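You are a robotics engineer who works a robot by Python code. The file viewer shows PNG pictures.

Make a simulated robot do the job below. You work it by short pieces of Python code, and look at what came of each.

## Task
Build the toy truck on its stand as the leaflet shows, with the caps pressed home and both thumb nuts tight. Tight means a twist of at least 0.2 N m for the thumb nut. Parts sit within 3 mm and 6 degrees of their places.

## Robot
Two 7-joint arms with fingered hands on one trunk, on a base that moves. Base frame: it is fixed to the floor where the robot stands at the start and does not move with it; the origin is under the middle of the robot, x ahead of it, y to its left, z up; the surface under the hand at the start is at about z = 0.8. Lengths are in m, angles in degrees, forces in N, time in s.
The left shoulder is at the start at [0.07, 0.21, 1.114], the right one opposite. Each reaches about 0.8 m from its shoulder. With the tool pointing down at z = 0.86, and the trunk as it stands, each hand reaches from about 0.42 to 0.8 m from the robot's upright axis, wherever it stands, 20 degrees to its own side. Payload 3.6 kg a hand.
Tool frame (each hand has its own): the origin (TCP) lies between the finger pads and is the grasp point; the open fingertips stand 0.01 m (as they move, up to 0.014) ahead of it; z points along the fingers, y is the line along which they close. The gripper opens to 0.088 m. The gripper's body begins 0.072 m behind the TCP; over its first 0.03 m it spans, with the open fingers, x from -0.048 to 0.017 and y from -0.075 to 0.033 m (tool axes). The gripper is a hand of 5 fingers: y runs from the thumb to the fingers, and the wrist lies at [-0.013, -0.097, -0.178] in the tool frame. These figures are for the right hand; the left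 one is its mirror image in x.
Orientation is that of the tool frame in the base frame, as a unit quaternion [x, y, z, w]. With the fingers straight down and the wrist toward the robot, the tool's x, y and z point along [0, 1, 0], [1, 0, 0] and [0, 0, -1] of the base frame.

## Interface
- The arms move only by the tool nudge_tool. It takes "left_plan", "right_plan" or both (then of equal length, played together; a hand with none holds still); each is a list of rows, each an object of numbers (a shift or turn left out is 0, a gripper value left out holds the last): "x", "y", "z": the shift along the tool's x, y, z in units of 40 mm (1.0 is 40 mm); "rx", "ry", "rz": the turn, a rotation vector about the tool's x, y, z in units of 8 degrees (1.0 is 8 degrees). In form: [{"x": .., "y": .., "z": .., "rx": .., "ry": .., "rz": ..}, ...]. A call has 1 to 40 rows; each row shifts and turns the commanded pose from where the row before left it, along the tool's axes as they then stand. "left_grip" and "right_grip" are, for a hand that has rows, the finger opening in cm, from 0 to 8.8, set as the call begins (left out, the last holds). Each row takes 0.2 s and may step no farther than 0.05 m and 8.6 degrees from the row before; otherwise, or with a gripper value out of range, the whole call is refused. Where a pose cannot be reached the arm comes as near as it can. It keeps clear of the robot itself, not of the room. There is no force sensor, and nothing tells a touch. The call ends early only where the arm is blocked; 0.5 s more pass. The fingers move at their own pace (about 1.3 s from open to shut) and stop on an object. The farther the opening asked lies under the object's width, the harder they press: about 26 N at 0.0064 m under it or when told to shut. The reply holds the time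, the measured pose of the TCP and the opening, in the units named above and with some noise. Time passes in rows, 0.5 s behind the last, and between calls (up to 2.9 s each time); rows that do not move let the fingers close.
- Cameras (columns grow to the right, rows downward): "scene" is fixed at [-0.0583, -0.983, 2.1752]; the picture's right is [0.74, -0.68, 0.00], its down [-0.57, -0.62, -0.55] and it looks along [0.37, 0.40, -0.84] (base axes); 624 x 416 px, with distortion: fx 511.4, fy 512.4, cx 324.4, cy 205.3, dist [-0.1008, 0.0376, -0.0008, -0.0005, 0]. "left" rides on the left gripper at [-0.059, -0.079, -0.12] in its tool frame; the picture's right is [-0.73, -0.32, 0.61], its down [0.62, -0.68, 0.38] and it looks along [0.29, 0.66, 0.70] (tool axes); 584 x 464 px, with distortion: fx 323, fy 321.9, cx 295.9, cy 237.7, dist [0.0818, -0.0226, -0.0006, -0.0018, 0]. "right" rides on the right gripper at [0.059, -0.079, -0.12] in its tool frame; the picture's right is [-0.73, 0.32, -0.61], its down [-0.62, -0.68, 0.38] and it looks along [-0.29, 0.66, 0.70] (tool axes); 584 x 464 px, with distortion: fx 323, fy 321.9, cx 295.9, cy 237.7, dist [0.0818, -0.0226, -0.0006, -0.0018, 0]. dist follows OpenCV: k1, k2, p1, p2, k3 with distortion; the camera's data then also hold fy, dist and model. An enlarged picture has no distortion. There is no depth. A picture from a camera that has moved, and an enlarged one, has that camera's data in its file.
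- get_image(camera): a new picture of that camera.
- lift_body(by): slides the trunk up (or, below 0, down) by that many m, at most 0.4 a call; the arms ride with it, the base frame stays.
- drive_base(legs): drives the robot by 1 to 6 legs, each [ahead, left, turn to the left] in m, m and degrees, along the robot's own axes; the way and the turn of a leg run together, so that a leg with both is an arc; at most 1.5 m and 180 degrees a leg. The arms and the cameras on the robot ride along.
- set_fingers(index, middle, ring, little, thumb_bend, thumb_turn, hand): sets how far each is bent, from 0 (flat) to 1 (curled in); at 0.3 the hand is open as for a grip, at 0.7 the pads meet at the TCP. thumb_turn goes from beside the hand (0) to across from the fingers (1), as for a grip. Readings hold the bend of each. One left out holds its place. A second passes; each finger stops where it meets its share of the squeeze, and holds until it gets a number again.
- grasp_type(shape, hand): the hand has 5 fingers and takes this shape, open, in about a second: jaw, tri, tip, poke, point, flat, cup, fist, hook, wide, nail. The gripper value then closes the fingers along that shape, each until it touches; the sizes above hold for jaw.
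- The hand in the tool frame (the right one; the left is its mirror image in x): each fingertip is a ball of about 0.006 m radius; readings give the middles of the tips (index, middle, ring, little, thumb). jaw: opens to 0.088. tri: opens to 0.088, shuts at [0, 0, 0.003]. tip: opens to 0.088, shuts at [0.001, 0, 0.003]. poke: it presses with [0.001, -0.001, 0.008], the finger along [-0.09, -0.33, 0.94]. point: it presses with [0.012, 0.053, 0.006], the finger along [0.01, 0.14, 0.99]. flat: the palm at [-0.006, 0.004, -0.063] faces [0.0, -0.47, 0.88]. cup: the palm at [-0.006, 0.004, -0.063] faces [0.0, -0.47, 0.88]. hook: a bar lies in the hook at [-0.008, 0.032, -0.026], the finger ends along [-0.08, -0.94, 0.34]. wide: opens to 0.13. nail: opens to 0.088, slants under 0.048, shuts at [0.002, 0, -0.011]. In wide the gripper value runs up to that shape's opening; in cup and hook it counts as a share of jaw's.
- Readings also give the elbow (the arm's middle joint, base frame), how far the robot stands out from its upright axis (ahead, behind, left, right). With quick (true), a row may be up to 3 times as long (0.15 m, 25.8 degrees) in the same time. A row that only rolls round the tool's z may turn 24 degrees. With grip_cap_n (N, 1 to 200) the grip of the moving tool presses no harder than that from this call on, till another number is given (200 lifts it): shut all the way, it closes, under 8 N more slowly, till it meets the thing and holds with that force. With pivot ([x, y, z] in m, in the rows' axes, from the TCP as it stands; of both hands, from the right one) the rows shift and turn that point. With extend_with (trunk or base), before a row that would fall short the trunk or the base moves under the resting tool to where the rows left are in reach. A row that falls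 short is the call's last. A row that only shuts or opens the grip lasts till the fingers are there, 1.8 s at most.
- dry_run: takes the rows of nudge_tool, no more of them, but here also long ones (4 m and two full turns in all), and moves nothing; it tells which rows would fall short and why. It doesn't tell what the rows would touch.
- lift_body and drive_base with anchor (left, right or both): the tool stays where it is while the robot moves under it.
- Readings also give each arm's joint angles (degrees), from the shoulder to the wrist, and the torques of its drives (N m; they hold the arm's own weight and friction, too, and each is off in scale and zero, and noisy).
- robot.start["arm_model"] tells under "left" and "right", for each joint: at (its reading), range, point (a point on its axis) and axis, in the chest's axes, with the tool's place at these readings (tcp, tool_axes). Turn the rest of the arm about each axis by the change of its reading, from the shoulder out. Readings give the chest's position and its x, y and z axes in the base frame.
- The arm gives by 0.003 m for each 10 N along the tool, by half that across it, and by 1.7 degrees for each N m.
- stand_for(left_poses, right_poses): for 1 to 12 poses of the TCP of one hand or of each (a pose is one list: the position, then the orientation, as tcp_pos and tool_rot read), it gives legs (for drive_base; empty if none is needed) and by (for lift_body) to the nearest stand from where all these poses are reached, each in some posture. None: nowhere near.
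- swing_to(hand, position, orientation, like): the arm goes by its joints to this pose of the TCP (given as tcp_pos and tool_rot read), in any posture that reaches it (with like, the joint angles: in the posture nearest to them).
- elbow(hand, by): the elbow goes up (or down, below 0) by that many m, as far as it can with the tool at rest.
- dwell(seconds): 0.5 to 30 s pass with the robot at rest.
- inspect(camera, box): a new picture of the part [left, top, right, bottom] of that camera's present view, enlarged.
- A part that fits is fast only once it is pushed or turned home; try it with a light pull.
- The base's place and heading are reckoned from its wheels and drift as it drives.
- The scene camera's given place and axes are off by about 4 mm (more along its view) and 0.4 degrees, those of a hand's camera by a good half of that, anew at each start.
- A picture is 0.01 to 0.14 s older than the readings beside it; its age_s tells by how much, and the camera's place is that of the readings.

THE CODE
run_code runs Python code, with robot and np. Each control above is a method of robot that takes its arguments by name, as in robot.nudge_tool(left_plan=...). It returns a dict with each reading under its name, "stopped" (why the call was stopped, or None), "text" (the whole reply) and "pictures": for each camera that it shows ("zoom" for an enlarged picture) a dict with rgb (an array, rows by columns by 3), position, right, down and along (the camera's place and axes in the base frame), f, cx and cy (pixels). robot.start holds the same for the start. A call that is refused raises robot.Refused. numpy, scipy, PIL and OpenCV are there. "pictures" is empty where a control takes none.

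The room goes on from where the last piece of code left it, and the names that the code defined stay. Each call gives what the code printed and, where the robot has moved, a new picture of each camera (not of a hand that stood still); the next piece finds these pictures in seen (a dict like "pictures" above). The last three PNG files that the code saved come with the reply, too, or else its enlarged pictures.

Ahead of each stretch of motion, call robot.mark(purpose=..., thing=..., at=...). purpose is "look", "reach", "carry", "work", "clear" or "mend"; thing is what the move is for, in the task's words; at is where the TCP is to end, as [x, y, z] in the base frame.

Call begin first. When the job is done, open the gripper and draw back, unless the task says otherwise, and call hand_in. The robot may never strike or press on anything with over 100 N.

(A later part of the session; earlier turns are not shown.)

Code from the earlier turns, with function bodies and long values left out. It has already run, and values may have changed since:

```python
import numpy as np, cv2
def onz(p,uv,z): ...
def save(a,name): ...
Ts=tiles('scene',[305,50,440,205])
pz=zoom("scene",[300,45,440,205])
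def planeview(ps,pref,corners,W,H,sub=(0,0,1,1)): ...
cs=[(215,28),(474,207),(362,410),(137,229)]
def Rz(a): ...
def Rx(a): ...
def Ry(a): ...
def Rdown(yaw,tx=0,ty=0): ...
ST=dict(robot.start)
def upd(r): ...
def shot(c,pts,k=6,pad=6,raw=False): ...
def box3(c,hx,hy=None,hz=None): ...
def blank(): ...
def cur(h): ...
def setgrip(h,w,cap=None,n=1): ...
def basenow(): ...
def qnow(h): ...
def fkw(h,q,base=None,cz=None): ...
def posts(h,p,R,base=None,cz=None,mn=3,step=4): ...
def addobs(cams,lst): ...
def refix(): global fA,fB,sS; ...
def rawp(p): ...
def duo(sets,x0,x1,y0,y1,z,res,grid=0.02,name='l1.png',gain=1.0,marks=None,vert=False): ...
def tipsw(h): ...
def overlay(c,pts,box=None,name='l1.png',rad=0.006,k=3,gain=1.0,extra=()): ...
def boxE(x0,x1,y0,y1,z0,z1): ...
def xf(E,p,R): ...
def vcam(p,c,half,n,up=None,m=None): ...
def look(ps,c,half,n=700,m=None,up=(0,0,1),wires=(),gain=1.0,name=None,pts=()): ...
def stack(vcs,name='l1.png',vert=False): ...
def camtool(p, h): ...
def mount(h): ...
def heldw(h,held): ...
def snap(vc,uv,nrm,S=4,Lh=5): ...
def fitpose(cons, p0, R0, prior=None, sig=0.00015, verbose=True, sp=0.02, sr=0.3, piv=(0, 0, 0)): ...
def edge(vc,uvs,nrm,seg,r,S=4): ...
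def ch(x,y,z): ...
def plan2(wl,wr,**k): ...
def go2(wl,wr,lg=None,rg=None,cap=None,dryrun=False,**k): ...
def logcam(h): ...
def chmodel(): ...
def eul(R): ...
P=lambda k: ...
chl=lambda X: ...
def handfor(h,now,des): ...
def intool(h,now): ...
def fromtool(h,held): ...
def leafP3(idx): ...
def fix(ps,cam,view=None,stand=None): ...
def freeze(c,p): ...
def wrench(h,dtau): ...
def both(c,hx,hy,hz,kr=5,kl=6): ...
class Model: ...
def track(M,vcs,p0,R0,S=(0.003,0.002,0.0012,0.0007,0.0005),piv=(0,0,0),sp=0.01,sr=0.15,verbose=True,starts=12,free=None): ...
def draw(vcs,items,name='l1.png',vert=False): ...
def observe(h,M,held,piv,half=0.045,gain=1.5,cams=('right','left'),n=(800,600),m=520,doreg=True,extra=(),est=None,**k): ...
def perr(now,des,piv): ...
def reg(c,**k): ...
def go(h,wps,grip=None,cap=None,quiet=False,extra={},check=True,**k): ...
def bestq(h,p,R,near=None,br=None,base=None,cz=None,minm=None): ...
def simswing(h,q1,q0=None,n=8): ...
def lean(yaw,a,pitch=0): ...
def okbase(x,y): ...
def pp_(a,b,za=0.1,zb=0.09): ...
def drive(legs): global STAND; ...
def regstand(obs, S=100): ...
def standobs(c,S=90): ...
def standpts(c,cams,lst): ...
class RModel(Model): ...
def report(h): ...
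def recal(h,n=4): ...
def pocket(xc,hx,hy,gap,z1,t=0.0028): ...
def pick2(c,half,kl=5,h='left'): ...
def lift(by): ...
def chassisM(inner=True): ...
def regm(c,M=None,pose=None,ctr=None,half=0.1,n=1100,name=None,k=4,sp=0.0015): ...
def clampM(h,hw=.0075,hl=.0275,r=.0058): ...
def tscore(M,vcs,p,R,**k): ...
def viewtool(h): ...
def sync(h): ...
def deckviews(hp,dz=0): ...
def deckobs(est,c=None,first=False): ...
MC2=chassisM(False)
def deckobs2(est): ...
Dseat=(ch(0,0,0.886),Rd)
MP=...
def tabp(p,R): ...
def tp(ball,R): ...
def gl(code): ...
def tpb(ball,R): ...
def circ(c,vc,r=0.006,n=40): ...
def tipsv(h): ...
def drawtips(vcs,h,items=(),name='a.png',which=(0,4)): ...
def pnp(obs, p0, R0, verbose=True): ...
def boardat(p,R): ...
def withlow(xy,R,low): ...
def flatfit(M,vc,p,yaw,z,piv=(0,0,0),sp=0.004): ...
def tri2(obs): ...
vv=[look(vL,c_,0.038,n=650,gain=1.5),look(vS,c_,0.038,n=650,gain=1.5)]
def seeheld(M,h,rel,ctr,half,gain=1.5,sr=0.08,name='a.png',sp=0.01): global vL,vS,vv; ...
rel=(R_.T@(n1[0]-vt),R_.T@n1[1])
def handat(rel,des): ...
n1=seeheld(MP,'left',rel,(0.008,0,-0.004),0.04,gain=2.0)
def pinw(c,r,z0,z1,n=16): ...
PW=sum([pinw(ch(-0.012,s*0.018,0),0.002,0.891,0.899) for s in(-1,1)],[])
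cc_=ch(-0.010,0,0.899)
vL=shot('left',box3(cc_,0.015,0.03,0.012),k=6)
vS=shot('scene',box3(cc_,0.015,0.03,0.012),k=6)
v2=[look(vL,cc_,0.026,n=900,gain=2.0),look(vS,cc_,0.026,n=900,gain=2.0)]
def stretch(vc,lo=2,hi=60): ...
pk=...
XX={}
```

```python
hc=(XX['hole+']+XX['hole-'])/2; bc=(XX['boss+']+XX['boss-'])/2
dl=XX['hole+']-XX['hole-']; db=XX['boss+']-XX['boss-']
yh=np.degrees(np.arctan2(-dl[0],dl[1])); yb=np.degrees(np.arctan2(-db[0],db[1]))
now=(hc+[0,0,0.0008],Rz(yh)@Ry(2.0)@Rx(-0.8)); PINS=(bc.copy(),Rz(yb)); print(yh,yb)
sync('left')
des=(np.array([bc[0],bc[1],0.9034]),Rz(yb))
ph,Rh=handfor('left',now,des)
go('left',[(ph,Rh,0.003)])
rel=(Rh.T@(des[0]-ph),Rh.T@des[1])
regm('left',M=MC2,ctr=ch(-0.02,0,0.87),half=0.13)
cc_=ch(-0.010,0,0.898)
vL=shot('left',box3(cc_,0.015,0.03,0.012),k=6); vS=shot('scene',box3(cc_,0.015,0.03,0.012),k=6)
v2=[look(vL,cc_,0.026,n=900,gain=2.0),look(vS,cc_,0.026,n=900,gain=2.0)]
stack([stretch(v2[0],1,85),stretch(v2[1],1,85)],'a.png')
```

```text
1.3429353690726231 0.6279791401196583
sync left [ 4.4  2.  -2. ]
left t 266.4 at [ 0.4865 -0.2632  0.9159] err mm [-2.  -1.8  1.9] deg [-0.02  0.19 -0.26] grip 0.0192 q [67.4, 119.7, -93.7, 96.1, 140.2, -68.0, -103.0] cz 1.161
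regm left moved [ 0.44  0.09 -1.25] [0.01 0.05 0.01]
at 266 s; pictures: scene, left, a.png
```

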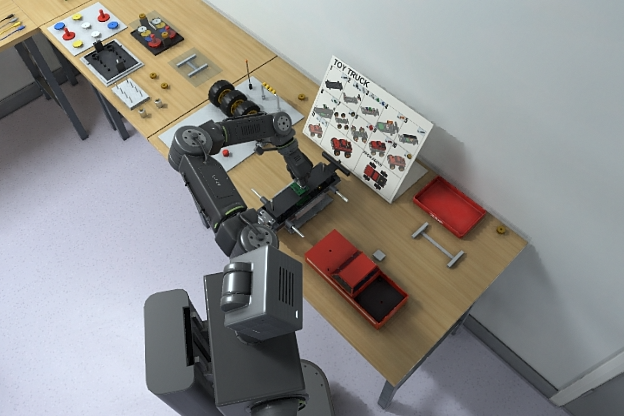

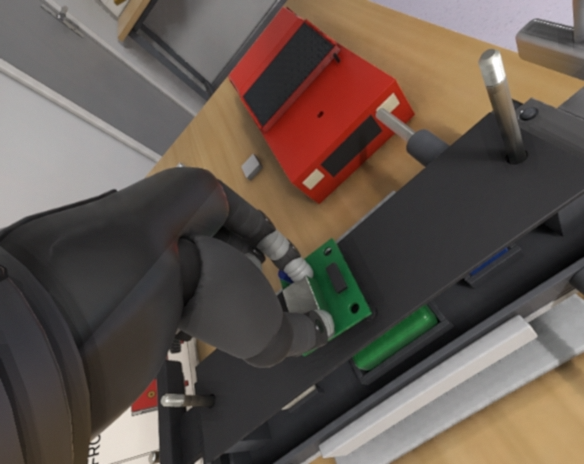

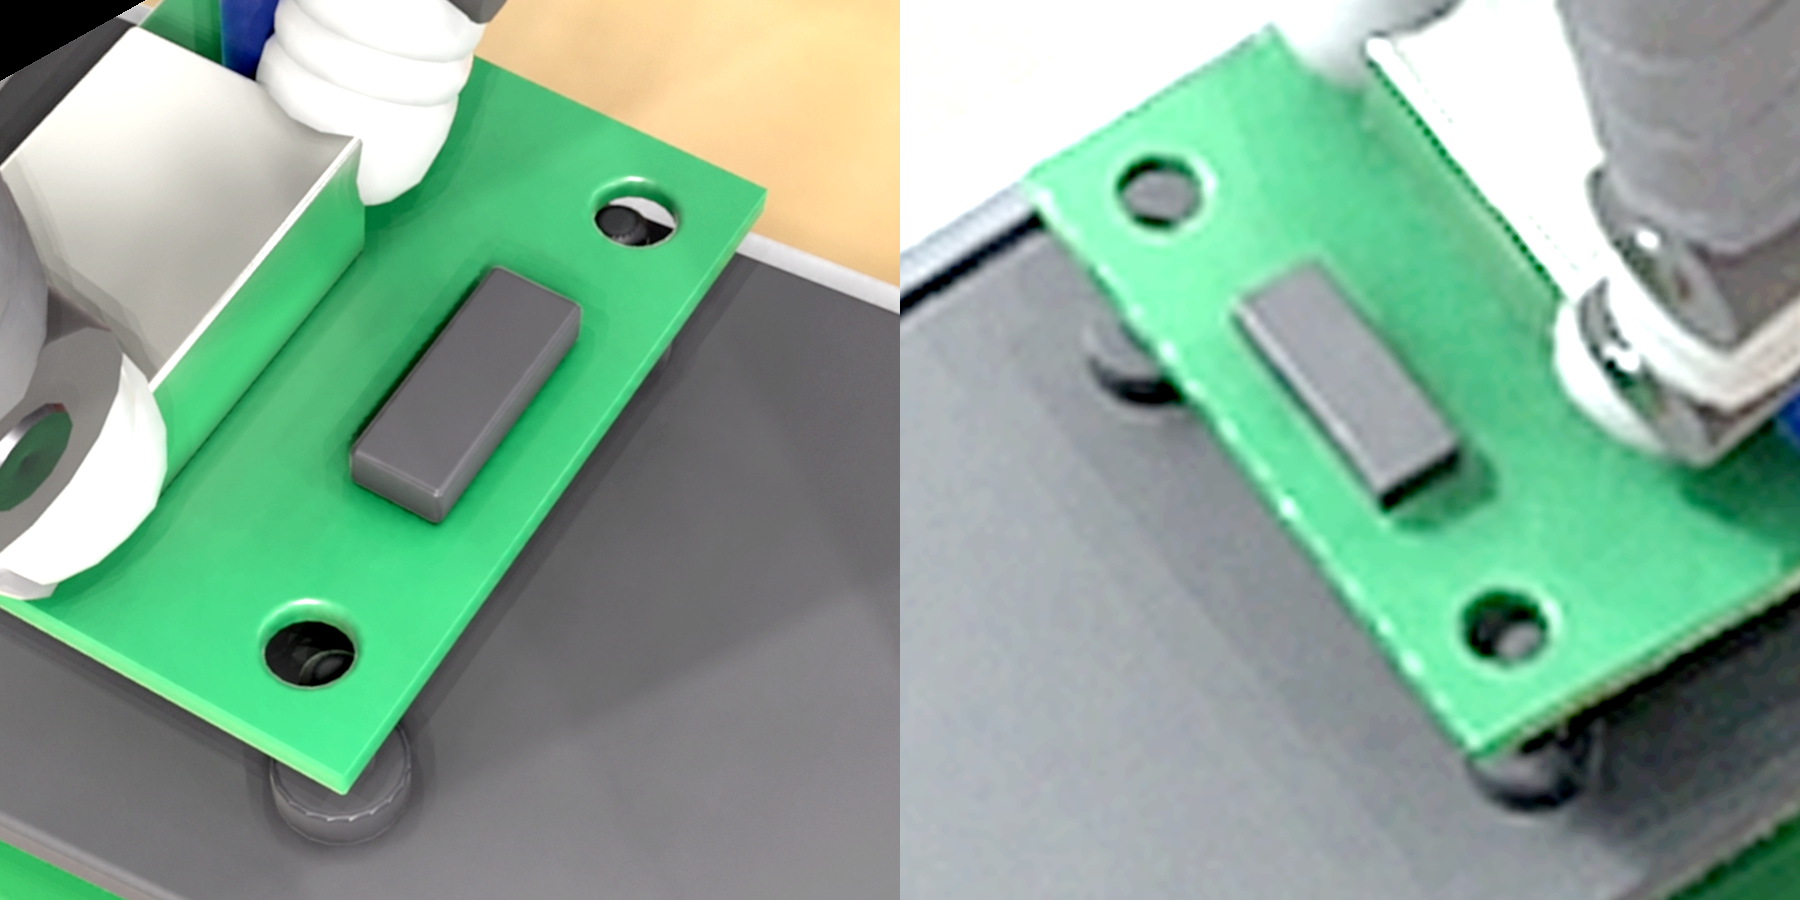

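```python
pk={'hole+':((310,654),(260,197)),'hole-':((636,222),(606,630)),'chip++':((352,455),(415,258)),'chip-+':((440,494),(333,305)),'chip--':((579,305),(478,490)),'chip+-':((493,267),(560,438))}
X2={}
for k_,(ua,ub) in pk.items():
    X,e_=tri2([(v2[0],ua),(v2[1],ub)]); X2[k_]=X; print(k_,np.round(chl(X)*1e3,1),e_)
for z in (0.899,0.900,0.901):
    print(z,'pin+',np.round(chl(onz(v2[0],(333,668),z))*1e3,1),'pin-',np.round(chl(onz(v2[0],(618,219),z))*1e3,1),np.round(chl(onz(v2[1],(617,640),z))*1e3,1))
print('boss+',np.round(chl(onz(v2[0],(341,769),0.8915))*1e3,1),np.round(chl(onz(v2[1],(250,330),0.8915))*1e3,1))
print(chl(viewtool('left'))*1e3, chl(cur('left')[0])*1e3)
blank()
```

```text
hole+ [-10.4  18.2 902.7] [np.float64(0.5), np.float64(0.5)]
hole- [-13.  -17.6 901.9] [np.float64(0.6), np.float64(0.6)]
chip++ [ -7.3   7.5 905.8] [np.float64(0.6), np.float64(0.6)]
chip-+ [-12.9   7.8 905.9] [np.float64(0.4), np.float64(0.4)]
chip-- [-14.1  -7.5 905.7] [np.float64(0.3), np.float64(0.3)]
chip+- [ -8.4  -7.7 905.9] [np.float64(0.5), np.float64(0.5)]
0.899 pin+ [-11.2  16.6 899. ] pin- [-11.6 -19.5 899. ] [-11. -17. 899.]
0.9 pin+ [-11.6  17.1 900. ] pin- [-12.  -18.7 900. ] [-11.4 -17.5 900. ]
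0.901 pin+ [-11.9  17.6 901. ] pin- [-12.3 -17.9 901. ] [-11.9 -18.  901. ]
boss+ [-12.4  18.3 891.5] [-11.2  17.5 891.5]
[  5.1514   5.1898 914.6928] [  5.0363   5.0778 913.9684]
at 266 s; pictures: l1.png
```

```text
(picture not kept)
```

```python
hc=(X2['hole+']+X2['hole-'])/2; dl=X2['hole+']-X2['hole-']; yh=np.degrees(np.arctan2(-dl[0],dl[1]))
now=(hc+[0,0,0.0008],Rz(yh)@Rx(0.9))
sync('left')
w_=[]
for z in (0.9032,0.8985):
    ph,Rh=handfor('left',now,(np.array([bc[0],bc[1],z]),Rz(yb))); w_.append((ph,Rh,0.002,2))
go('left',w_)
rel=(Rh.T@(np.array([bc[0],bc[1],0.8985])-ph),Rh.T@Rz(yb))
cc_=ch(-0.006,0,0.898)
vL=shot('left',box3(cc_,0.025,0.03,0.012),k=6); vS=shot('scene',box3(cc_,0.025,0.03,0.012),k=6)
v2=[look(vL,cc_,0.034,n=800,gain=2.0),look(vS,cc_,0.034,n=800,gain=2.0)]
stack([stretch(v2[0],1,85),stretch(v2[1],1,85)],'a.png')
```

```text
sync left [0.1 0.1 0.7]
left t 268.0 at [ 0.4854 -0.2613  0.9126] err mm [-2.7 -0.5  2.6] deg [-0.08  0.07  0.  ] grip 0.0196 q [68.1, 120.5, -95.4, 96.4, 141.7, -65.4, -101.9] cz 1.161
at 268 s; pictures: scene, left, a.png
```

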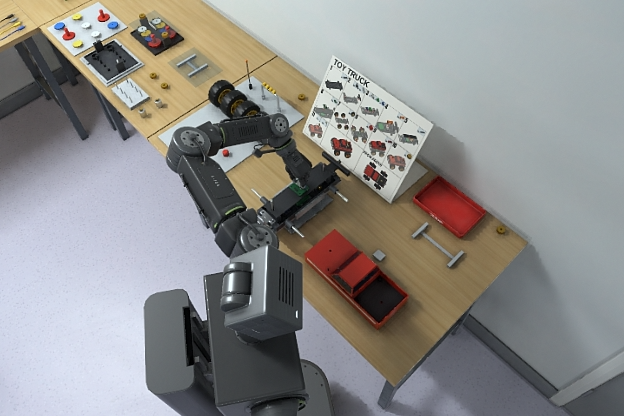

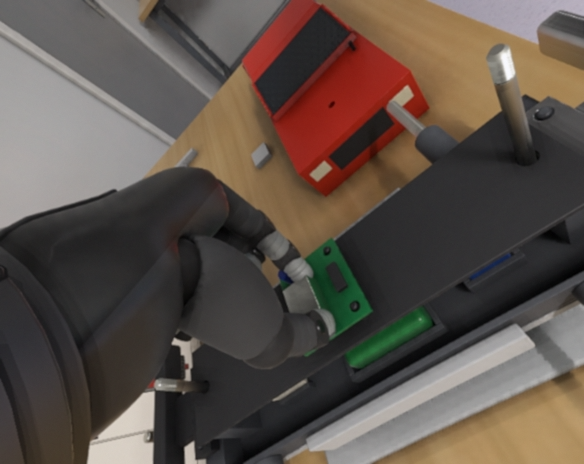

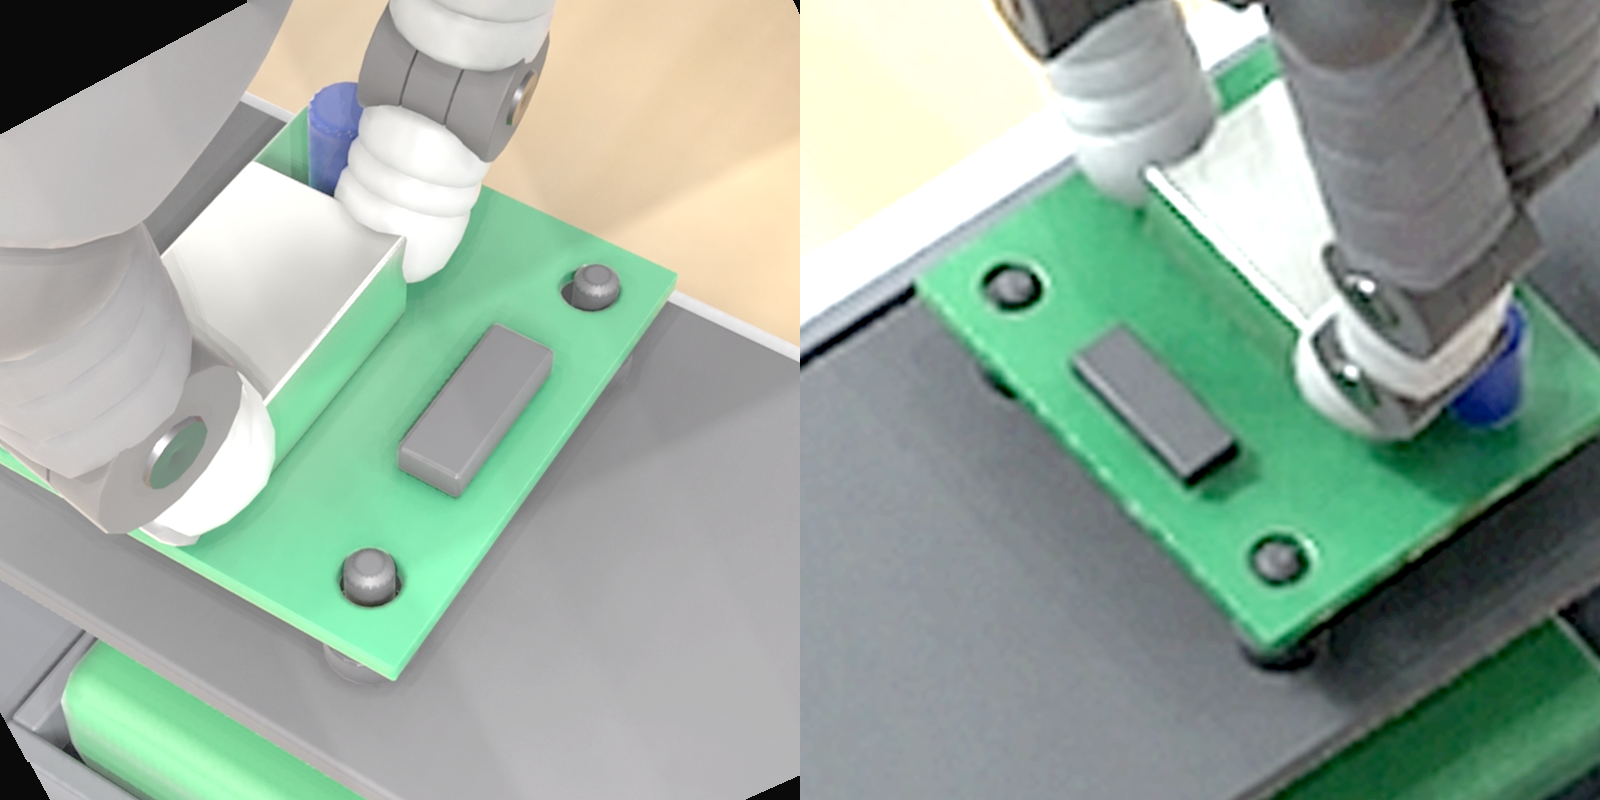

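```python
p_,R_=cur('left')
go('left',[(p_+[0,0,-0.0058],R_,0.002)])
vL=shot('left',box3(cc_,0.025,0.03,0.012),k=6); vS=shot('scene',box3(cc_,0.025,0.03,0.012),k=6)
v2=[look(vL,cc_,0.034,n=650,gain=2.0),look(vS,cc_,0.034,n=650,gain=2.0)]
n1=track(MP,v2,np.array([bc[0],bc[1],0.8931]),Rz(yb),piv=(0,0,0),sr=0.05); print(chl(n1[0])*1e3,eul(n1[1]))
draw(v2,[(MP,*n1)],'a.png')
```

```text
left t 269.2 at [ 0.4856 -0.2633  0.9052] err mm [-2.5 -2.5  1. ] deg [-0.08 -0.04  0.  ] grip 0.0199 q [68.3, 120.1, -96.5, 96.2, 141.7, -64.6, -102.4] cz 1.161
track dp [-2.7 -1.4  2.2] +- [0.1 0.1 0.2] drot [0.1 1.3 1. ] +- [0.5 0.6 0.3] score [0.54 0.26]
[-14.5144  -1.7467 895.3166] [0.14 1.29 1.62]
at 269 s; pictures: scene, left, a.png
```

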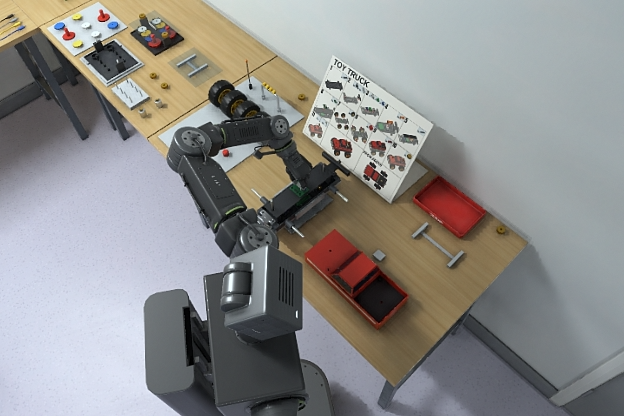

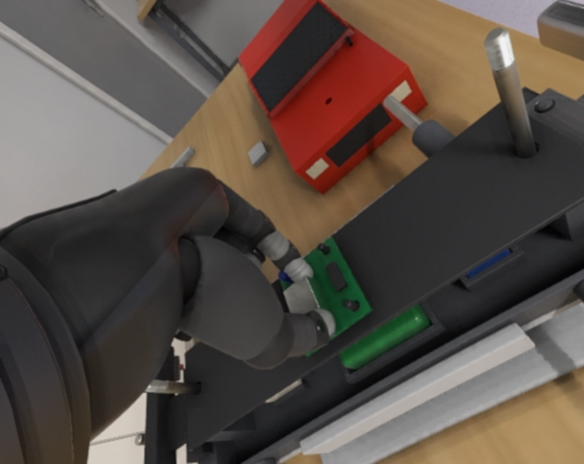

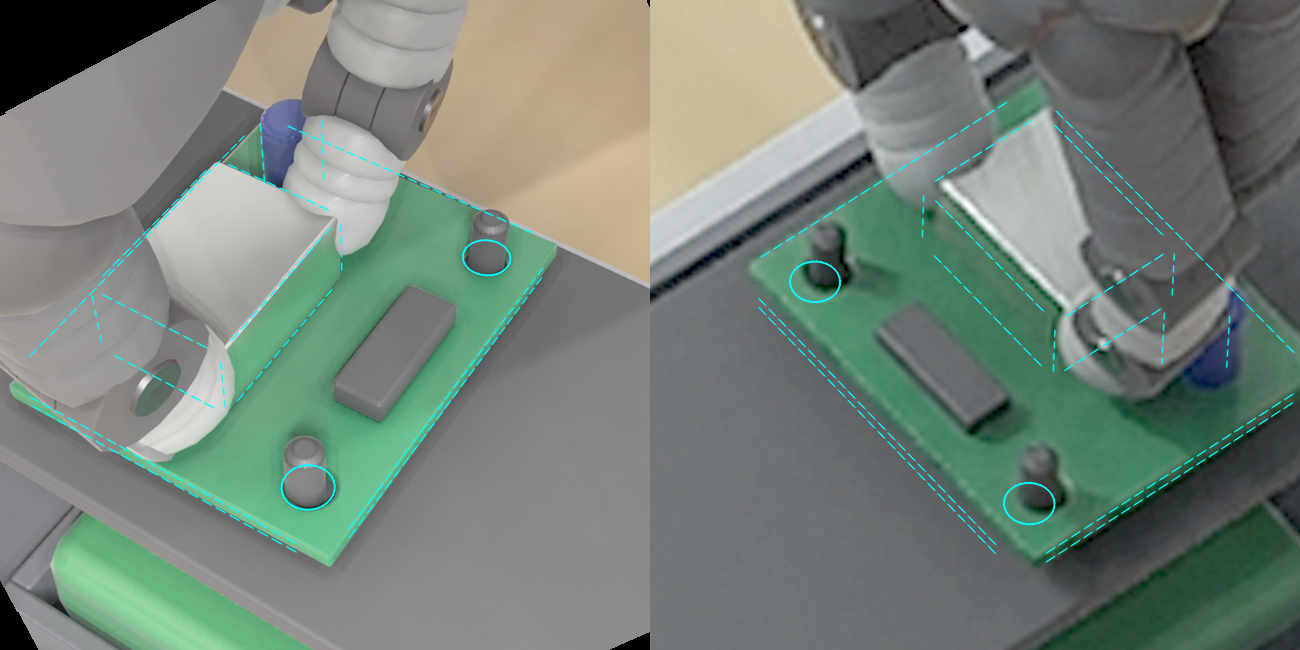

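```python
p_,R_=cur('left')
robot.mark(purpose='clear',thing='green board',at=[float(v) for v in p_+[-0.013,-0.004,0.022]])
setgrip('left',0.033,cap=200)
Rp=Rdown(-89)
go('left',[(p_+[0,0,0.012],R_,0.012),(p_+[-0.013,-0.004,0.022],Rp,0.012)])
upd(robot.grasp_type(shape='poke',hand='left'))
print(ST['left_fingertips'])
regm('left',M=MC2,ctr=ch(-0.02,0,0.87),half=0.13)
cc_=ch(-0.004,0,0.903)
vL=shot('left',box3(cc_,0.03,0.03,0.022),k=6); vS=shot('scene',box3(cc_,0.03,0.03,0.022),k=6)
v2=[look(vL,cc_,0.04,n=650,gain=2.0),look(vS,cc_,0.04,n=650,gain=2.0)]
n1=track(MP,v2,np.array([bc[0],bc[1],0.8931]),Rz(yb),piv=(0,0,0),sr=0.08); print(chl(n1[0])*1e3,eul(n1[1]))
T=drawtips(v2,'left',[(MP,*n1)],which=(0,)); print(np.round(chl(T[0])*1e3,1))
```

```text
left t 270.9 at [ 0.4857 -0.263   0.9048] err mm [-2.4 -2.2  0.6] deg [-0.08 -0.04  0.  ] grip 0.0306 q [68.3, 120.0, -96.6, 96.2, 141.7, -64.6, -102.4] cz 1.161
  tips [[0.0004, 0.0235, 0.0038], [0.0071, -0.0036, -0.0393], [0.0207, -0.0056, -0.0482], [0.0314, -0.0067, -0.0542], [0.0004, -0.0226, 0.0026]] bend [0.54, 0.93, 0.96, 0.98, 0.57, 1.0]
left t 272.3 at [ 0.4732 -0.2664  0.9283] err mm [-1.9 -1.7  2.1] deg [-0.12  0.11 -0.05] grip 0.0306 q [66.6, 122.9, -91.9, 100.1, 139.8, -67.6, -99.5] cz 1.161
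[[-0.0014, 0.0007, 0.0031], [0.0087, -0.0032, -0.0369], [0.0208, -0.0056, -0.0402], [0.0315, -0.0069, -0.0451], [-0.0122, 0.0033, -0.0307]]
regm left moved [ 2.43  0.34 -0.28] [-0.    0.    0.01]
track dp [ 1.1 -1.   0.8] +- [0.1 0.1 0.2] drot [-0.3  5.1  0.4] +- [0.5 0.5 0.3] score [0.5  0.52]
[-10.7499  -1.4105 893.9409] [-0.19  5.05  0.98]
[ -9.8   1.9 925.2]
at 274 s; pictures: scene, left, a.png
```

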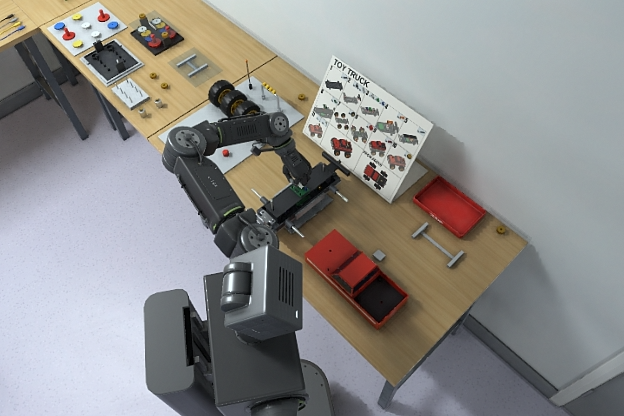

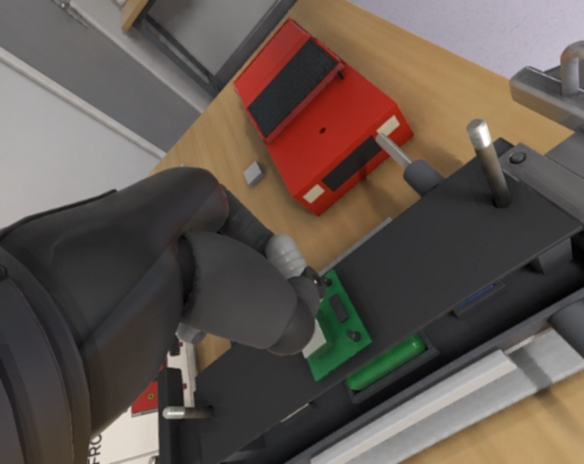

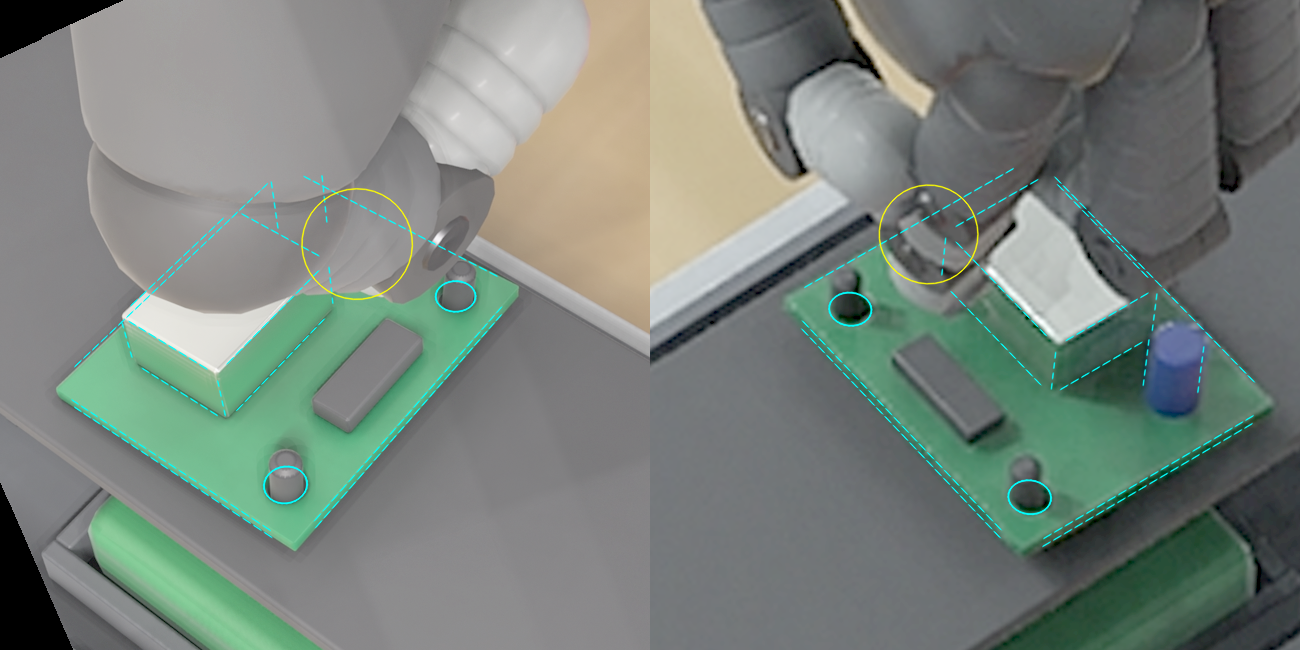

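```python
sync('left')
p_,R_=cur('left'); ball=tipsv('left')[0]
tg=ch(-0.0115,-0.0005,0.9025); d_=tg-ball
robot.mark(purpose='work',thing='green board',at=[float(v) for v in p_+d_+[0,0,-0.0055]])
go('left',[(p_+d_+[0,0,0.003],R_,0.01)])
tau0=np.array(ST['left_joint torques'])
go('left',[(p_+d_+[0,0,-0.006],R_,0.003)])
print('wrench',wrench('left',np.array(ST['left_joint torques'])-tau0), ST['left_bend'])
vL=shot('left',box3(cc_,0.03,0.03,0.022),k=6); vS=shot('scene',box3(cc_,0.03,0.03,0.022),k=6)
v2=[look(vL,cc_,0.04,n=650,gain=2.0),look(vS,cc_,0.04,n=650,gain=2.0)]
n1=track(MP,v2,np.array([bc[0],bc[1],0.8931]),Rz(yb),piv=(0,0,0),sr=0.08); print(chl(n1[0])*1e3,eul(n1[1]))
T=drawtips(v2,'left',[(MP,*n1)],which=(0,)); print(np.round(chl(T[0])*1e3,1))
```

```text
sync left [-0.   0.5  2.1]
left t 275.2 at [ 0.4711 -0.2675  0.9081] err mm [-2.3 -0.9 -0.5] deg [-0.23  0.11 -0.05] grip 0.0 q [67.2, 121.7, -95.5, 99.8, 139.7, -65.0, -101.2] cz 1.161
left t 276.7 at [ 0.4708 -0.2712  0.9068] err mm [-2.6 -4.6  7.2] deg [-0.23 -0.   -0.05] grip 0.0 q [67.4, 121.3, -96.0, 99.8, 139.8, -64.3, -101.4] cz 1.1611
wrench [ -1.6   2.2 -12.9] [0.73, 0.93, 0.95, 0.96, 1.0, 1.0]
track dp [ 0.7 -0.8  0.7] +- [0.1 0.1 0.2] drot [-0.2  1.3  0.6] +- [0.7 1.  0.4] score [0.24 0.4 ]
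[-11.1005  -1.2674 893.8358] [-0.15  1.33  1.22]
[-14.9  -0.7 904.5]
at 277 s; pictures: scene, left, a.png
```

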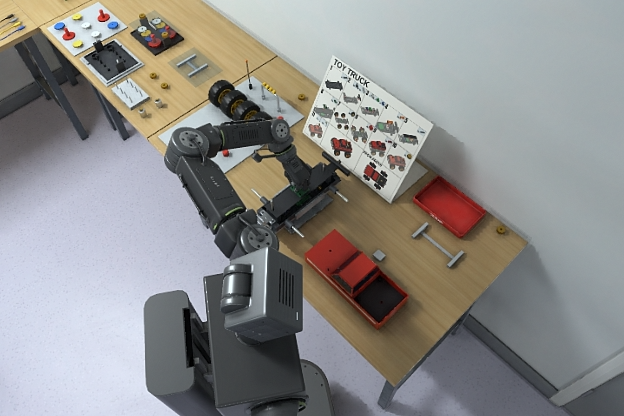

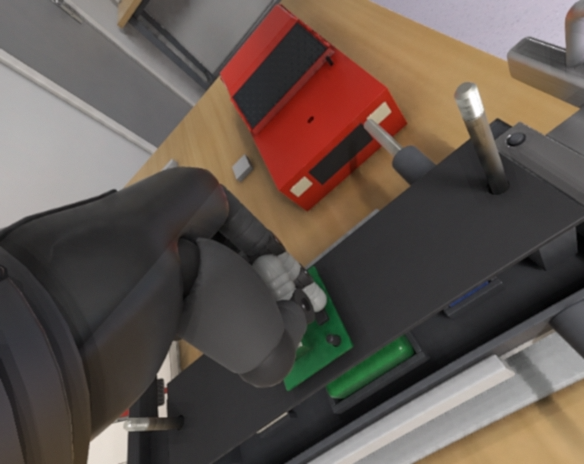

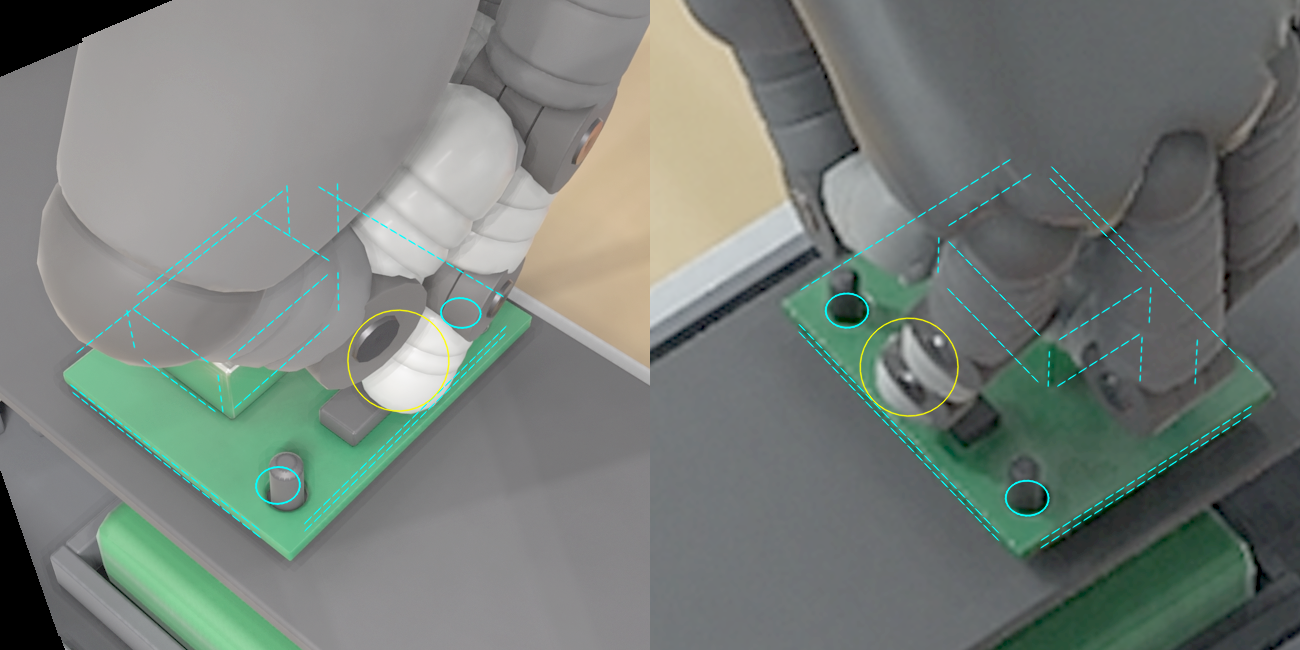

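```python
p_,R_=cur('left')
go('left',[(p_+[0.0005,0.001,-0.0025],R_,0.003)])
print('wrench',wrench('left',np.array(ST['left_joint torques'])-tau0))
robot.mark(purpose='clear',thing='green board',at=[float(v) for v in p_+[0,0.005,0.075]])
go('left',[(p_+[0,0,0.02],R_,0.012),(p_+[0.0,0.005,0.075],R_,0.03)])
regm('left',M=MC2,ctr=ch(-0.02,0,0.87),half=0.13)
cc_=ch(0.002,0,0.896)
vL=shot('left',box3(cc_,0.03,0.03,0.015),k=6); vS=shot('scene',box3(cc_,0.03,0.03,0.015),k=6)
v2=[look(vL,cc_,0.04,n=650,gain=2.0),look(vS,cc_,0.04,n=650,gain=2.0)]
n1=track(MP,v2,np.array([bc[0],bc[1],0.8931]),Rz(yb),piv=(0,0,0),sr=0.08); print(chl(n1[0])*1e3,eul(n1[1]))
draw(v2,[(MP,*n1)],'a.png')
save(planeview(Ts,pz,cs,1700,950,sub=(0.205,0.39,0.60,0.685)),'b.png')
```

```text
left t 277.9 at [ 0.4701 -0.2713  0.9065] err mm [-3.8 -5.7  9.4] deg [-0.23 -0.   -0.05] grip 0.0 q [67.5, 121.2, -96.2, 99.4, 139.9, -64.5, -101.6] cz 1.1612
wrench [ -1.3   2.  -21.7]
left t 279.8 at [ 0.4691 -0.2647  0.9748] err mm [-4.3 -3.1  0.2] deg [-0.11 -0.   -0.05] grip 0.0 q [66.1, 126.1, -84.3, 101.2, 140.1, -73.7, -95.3] cz 1.1616
regm left moved [2.03 0.35 1.6 ] [-0.   -0.01  0.04]
track dp [ 1.1 -1.   1.3] +- [0.1 0.1 0.2] drot [-0.3  5.4  0.2] +- [0.4 0.4 0.2] score [0.7  0.67]
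[-10.6854  -1.4067 894.3853] [-0.25  5.39  0.84]
at 280 s; pictures: scene, left, a.png, b.png
```

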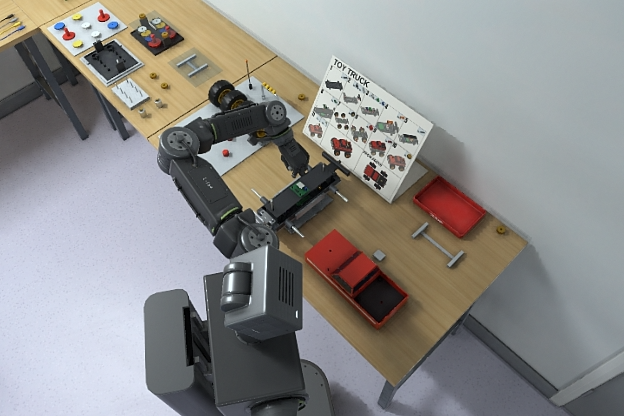

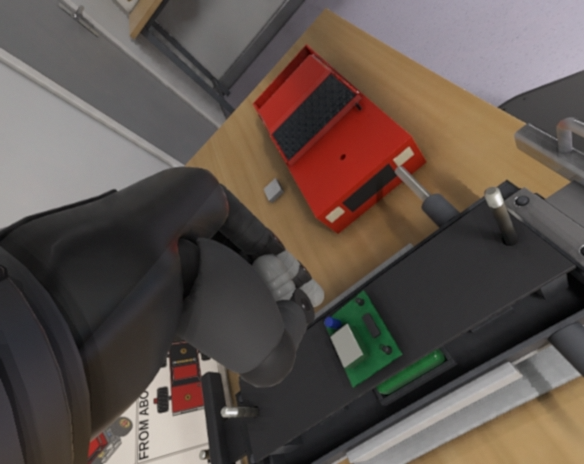

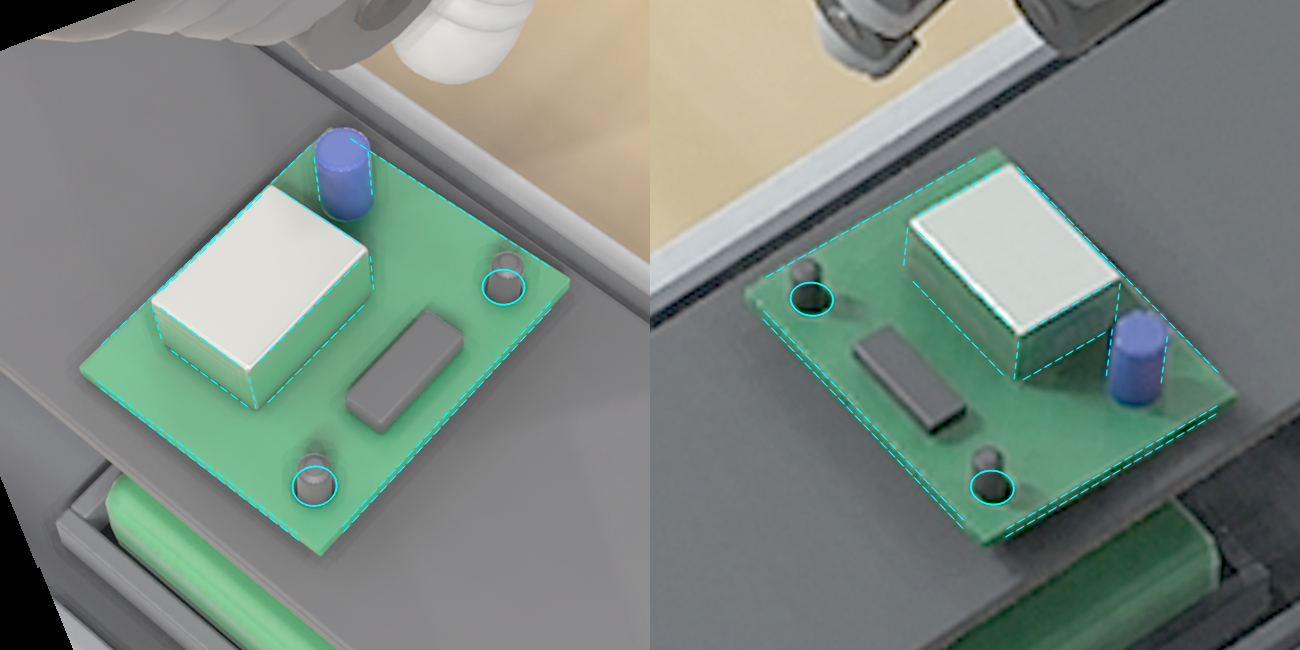

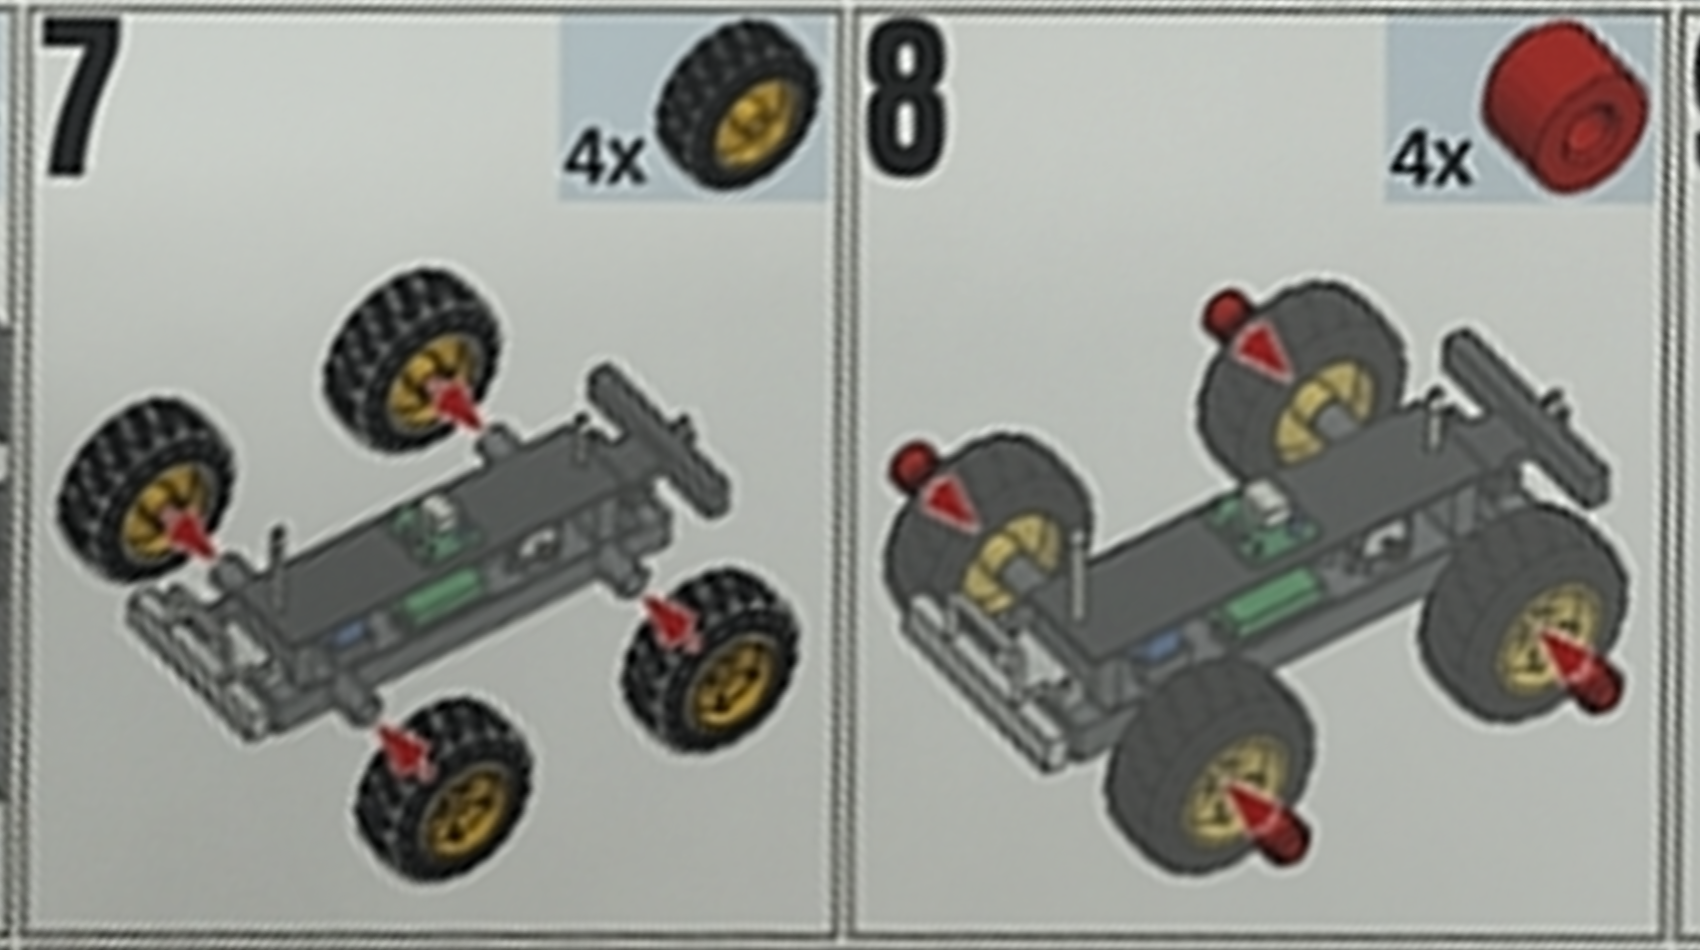

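```python
sync('left')
p_,R_=cur('left'); ball=tipsv('left')[0]
tg=ch(-0.0098,0.0,0.9035); d_=tg-ball
robot.mark(purpose='work',thing='green board',at=[float(v) for v in p_+d_+[0,0,-0.005]])
go('left',[(p_+d_+[0,0,0.012],R_,0.03),(p_+d_+[0,0,0.002],R_,0.008)])
tau0=np.array(ST['left_joint torques'])
go('left',[(p_+d_+[0.0005,0.003,-0.0125],R_,0.004)])
print('wrench',wrench('left',np.array(ST['left_joint torques'])-tau0), ST['left_bend'])
regm('left',M=MC2,ctr=ch(-0.02,0,0.87),half=0.13)
cc_=ch(-0.004,0,0.9)
vL=shot('left',box3(cc_,0.03,0.03,0.022),k=6); vS=shot('scene',box3(cc_,0.03,0.03,0.022),k=6)
v2=[look(vL,cc_,0.04,n=650,gain=2.0),look(vS,cc_,0.04,n=650,gain=2.0)]
n1=track(MP,v2,np.array([bc[0],bc[1],0.8935]),Rz(yb),piv=(0,0,0),sr=0.08); print(chl(n1[0])*1e3,eul(n1[1]))
T=drawtips(v2,'left',[(MP,*n1)],which=(0,)); print(np.round(chl(T[0])*1e3,1))
```

```text
sync left [-0.9 -1.1  1.3]
left t 281.2 at [ 0.4731 -0.268   0.9082] err mm [-2.6 -0.9 -0.6] deg [-0.23 -0.   -0.05] grip 0.0 q [68.2, 121.1, -95.8, 99.0, 139.3, -65.5, -100.9] cz 1.1617
left t 282.9 at [ 0.4742 -0.2711  0.906 ] err mm [-2.  -7.  11.7] deg [-0.46 -0.12  0.07] grip 0.0 q [68.6, 120.4, -96.7, 98.1, 139.7, -65.3, -101.6] cz 1.1617
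wrench [ -2.5   7.3 -27.1] [0.73, 0.93, 0.95, 0.96, 1.0, 1.0]
regm left moved [ 2.07  0.27 -0.36] [0.01 0.02 0.01]
track dp [ 0.  -0.1  0.3] +- [0.1 0.1 0.2] drot [-0.3  0.2  0.7] +- [0.6 0.8 0.3] score [0.42 0.4 ]
[-11.7631  -0.5518 893.8137] [-0.31  0.24  1.36]
[-10.3   1.6 904.4]
at 283 s; pictures: scene, left, a.png
```

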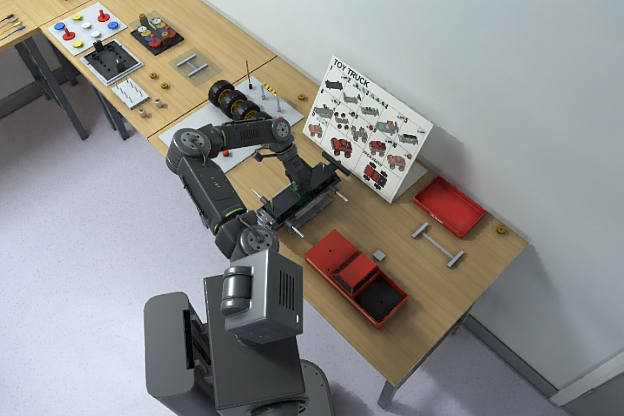

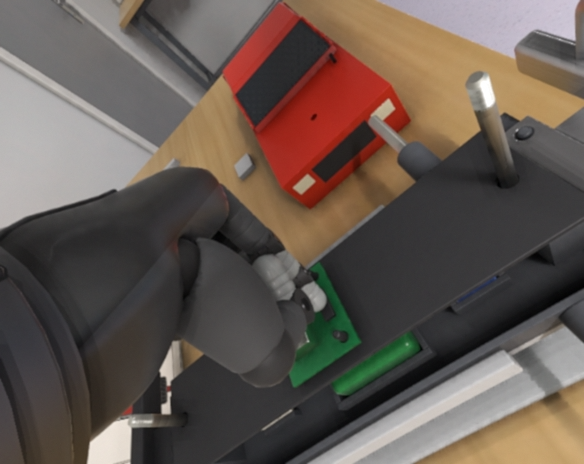

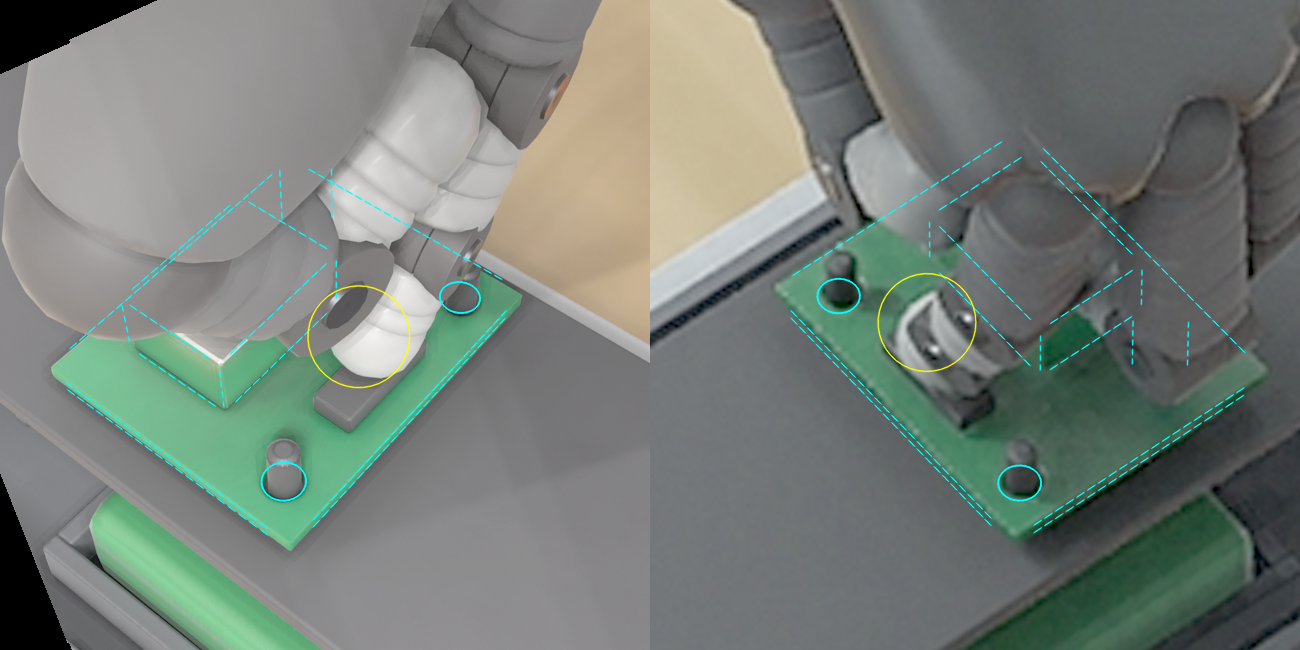

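```python
p1,R_=cur('left')
go('left',[(p1+[0.0,0.001,-0.0045],R_,0.005)])
print('wrench',wrench('left',np.array(ST['left_joint torques'])-tau0), ST['left_bend'])
robot.mark(purpose='clear',thing='green board',at=[float(v) for v in p_+d_+[0,0,0.02]])
go('left',[(p_+d_+[0,0,0.002],R_,0.008),(p_+d_+[0,0,0.02],R_,0.018)])
regm('left',M=MC2,ctr=ch(-0.02,0,0.87),half=0.13)
vL=shot('left',box3(cc_,0.03,0.03,0.022),k=6); vS=shot('scene',box3(cc_,0.03,0.03,0.022),k=6)
v2=[look(vL,cc_,0.04,n=650,gain=2.0),look(vS,cc_,0.04,n=650,gain=2.0)]
n1=track(MP,v2,np.array([bc[0],bc[1],0.8935]),Rz(yb),piv=(0,0,0),sr=0.08); print(chl(n1[0])*1e3,eul(n1[1]))
draw(v2,[(MP,*n1)],'a.png')
```

```text
left t 283.8 at [ 0.4755 -0.2691  0.9058] err mm [-0.7 -6.  16. ] deg [-0.46 -0.23  0.07] grip 0.0 q [68.8, 120.2, -97.0, 97.3, 140.0, -65.6, -102.1] cz 1.1614
wrench [ -1.3   3.4 -38.4] [0.72, 0.93, 0.95, 0.96, 1.0, 1.0]
left t 285.5 at [ 0.4741 -0.2673  0.9242] err mm [-1.6 -0.2 -2.6] deg [-0.12  0.23 -0.05] grip 0.0 q [67.9, 122.6, -92.8, 100.0, 138.9, -67.6, -99.0] cz 1.1613
regm left moved [ 2.31  0.01 -0.25] [-0.    0.01  0.01]
track dp [ 0.7 -0.8  0.9] +- [0.1 0.1 0.2] drot [-0.2  5.2  0.5] +- [0.5 0.5 0.3] score [0.53 0.51]
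[-11.0697  -1.2137 894.3631] [-0.1   5.25  1.12]
at 286 s; pictures: scene, left, a.png
```

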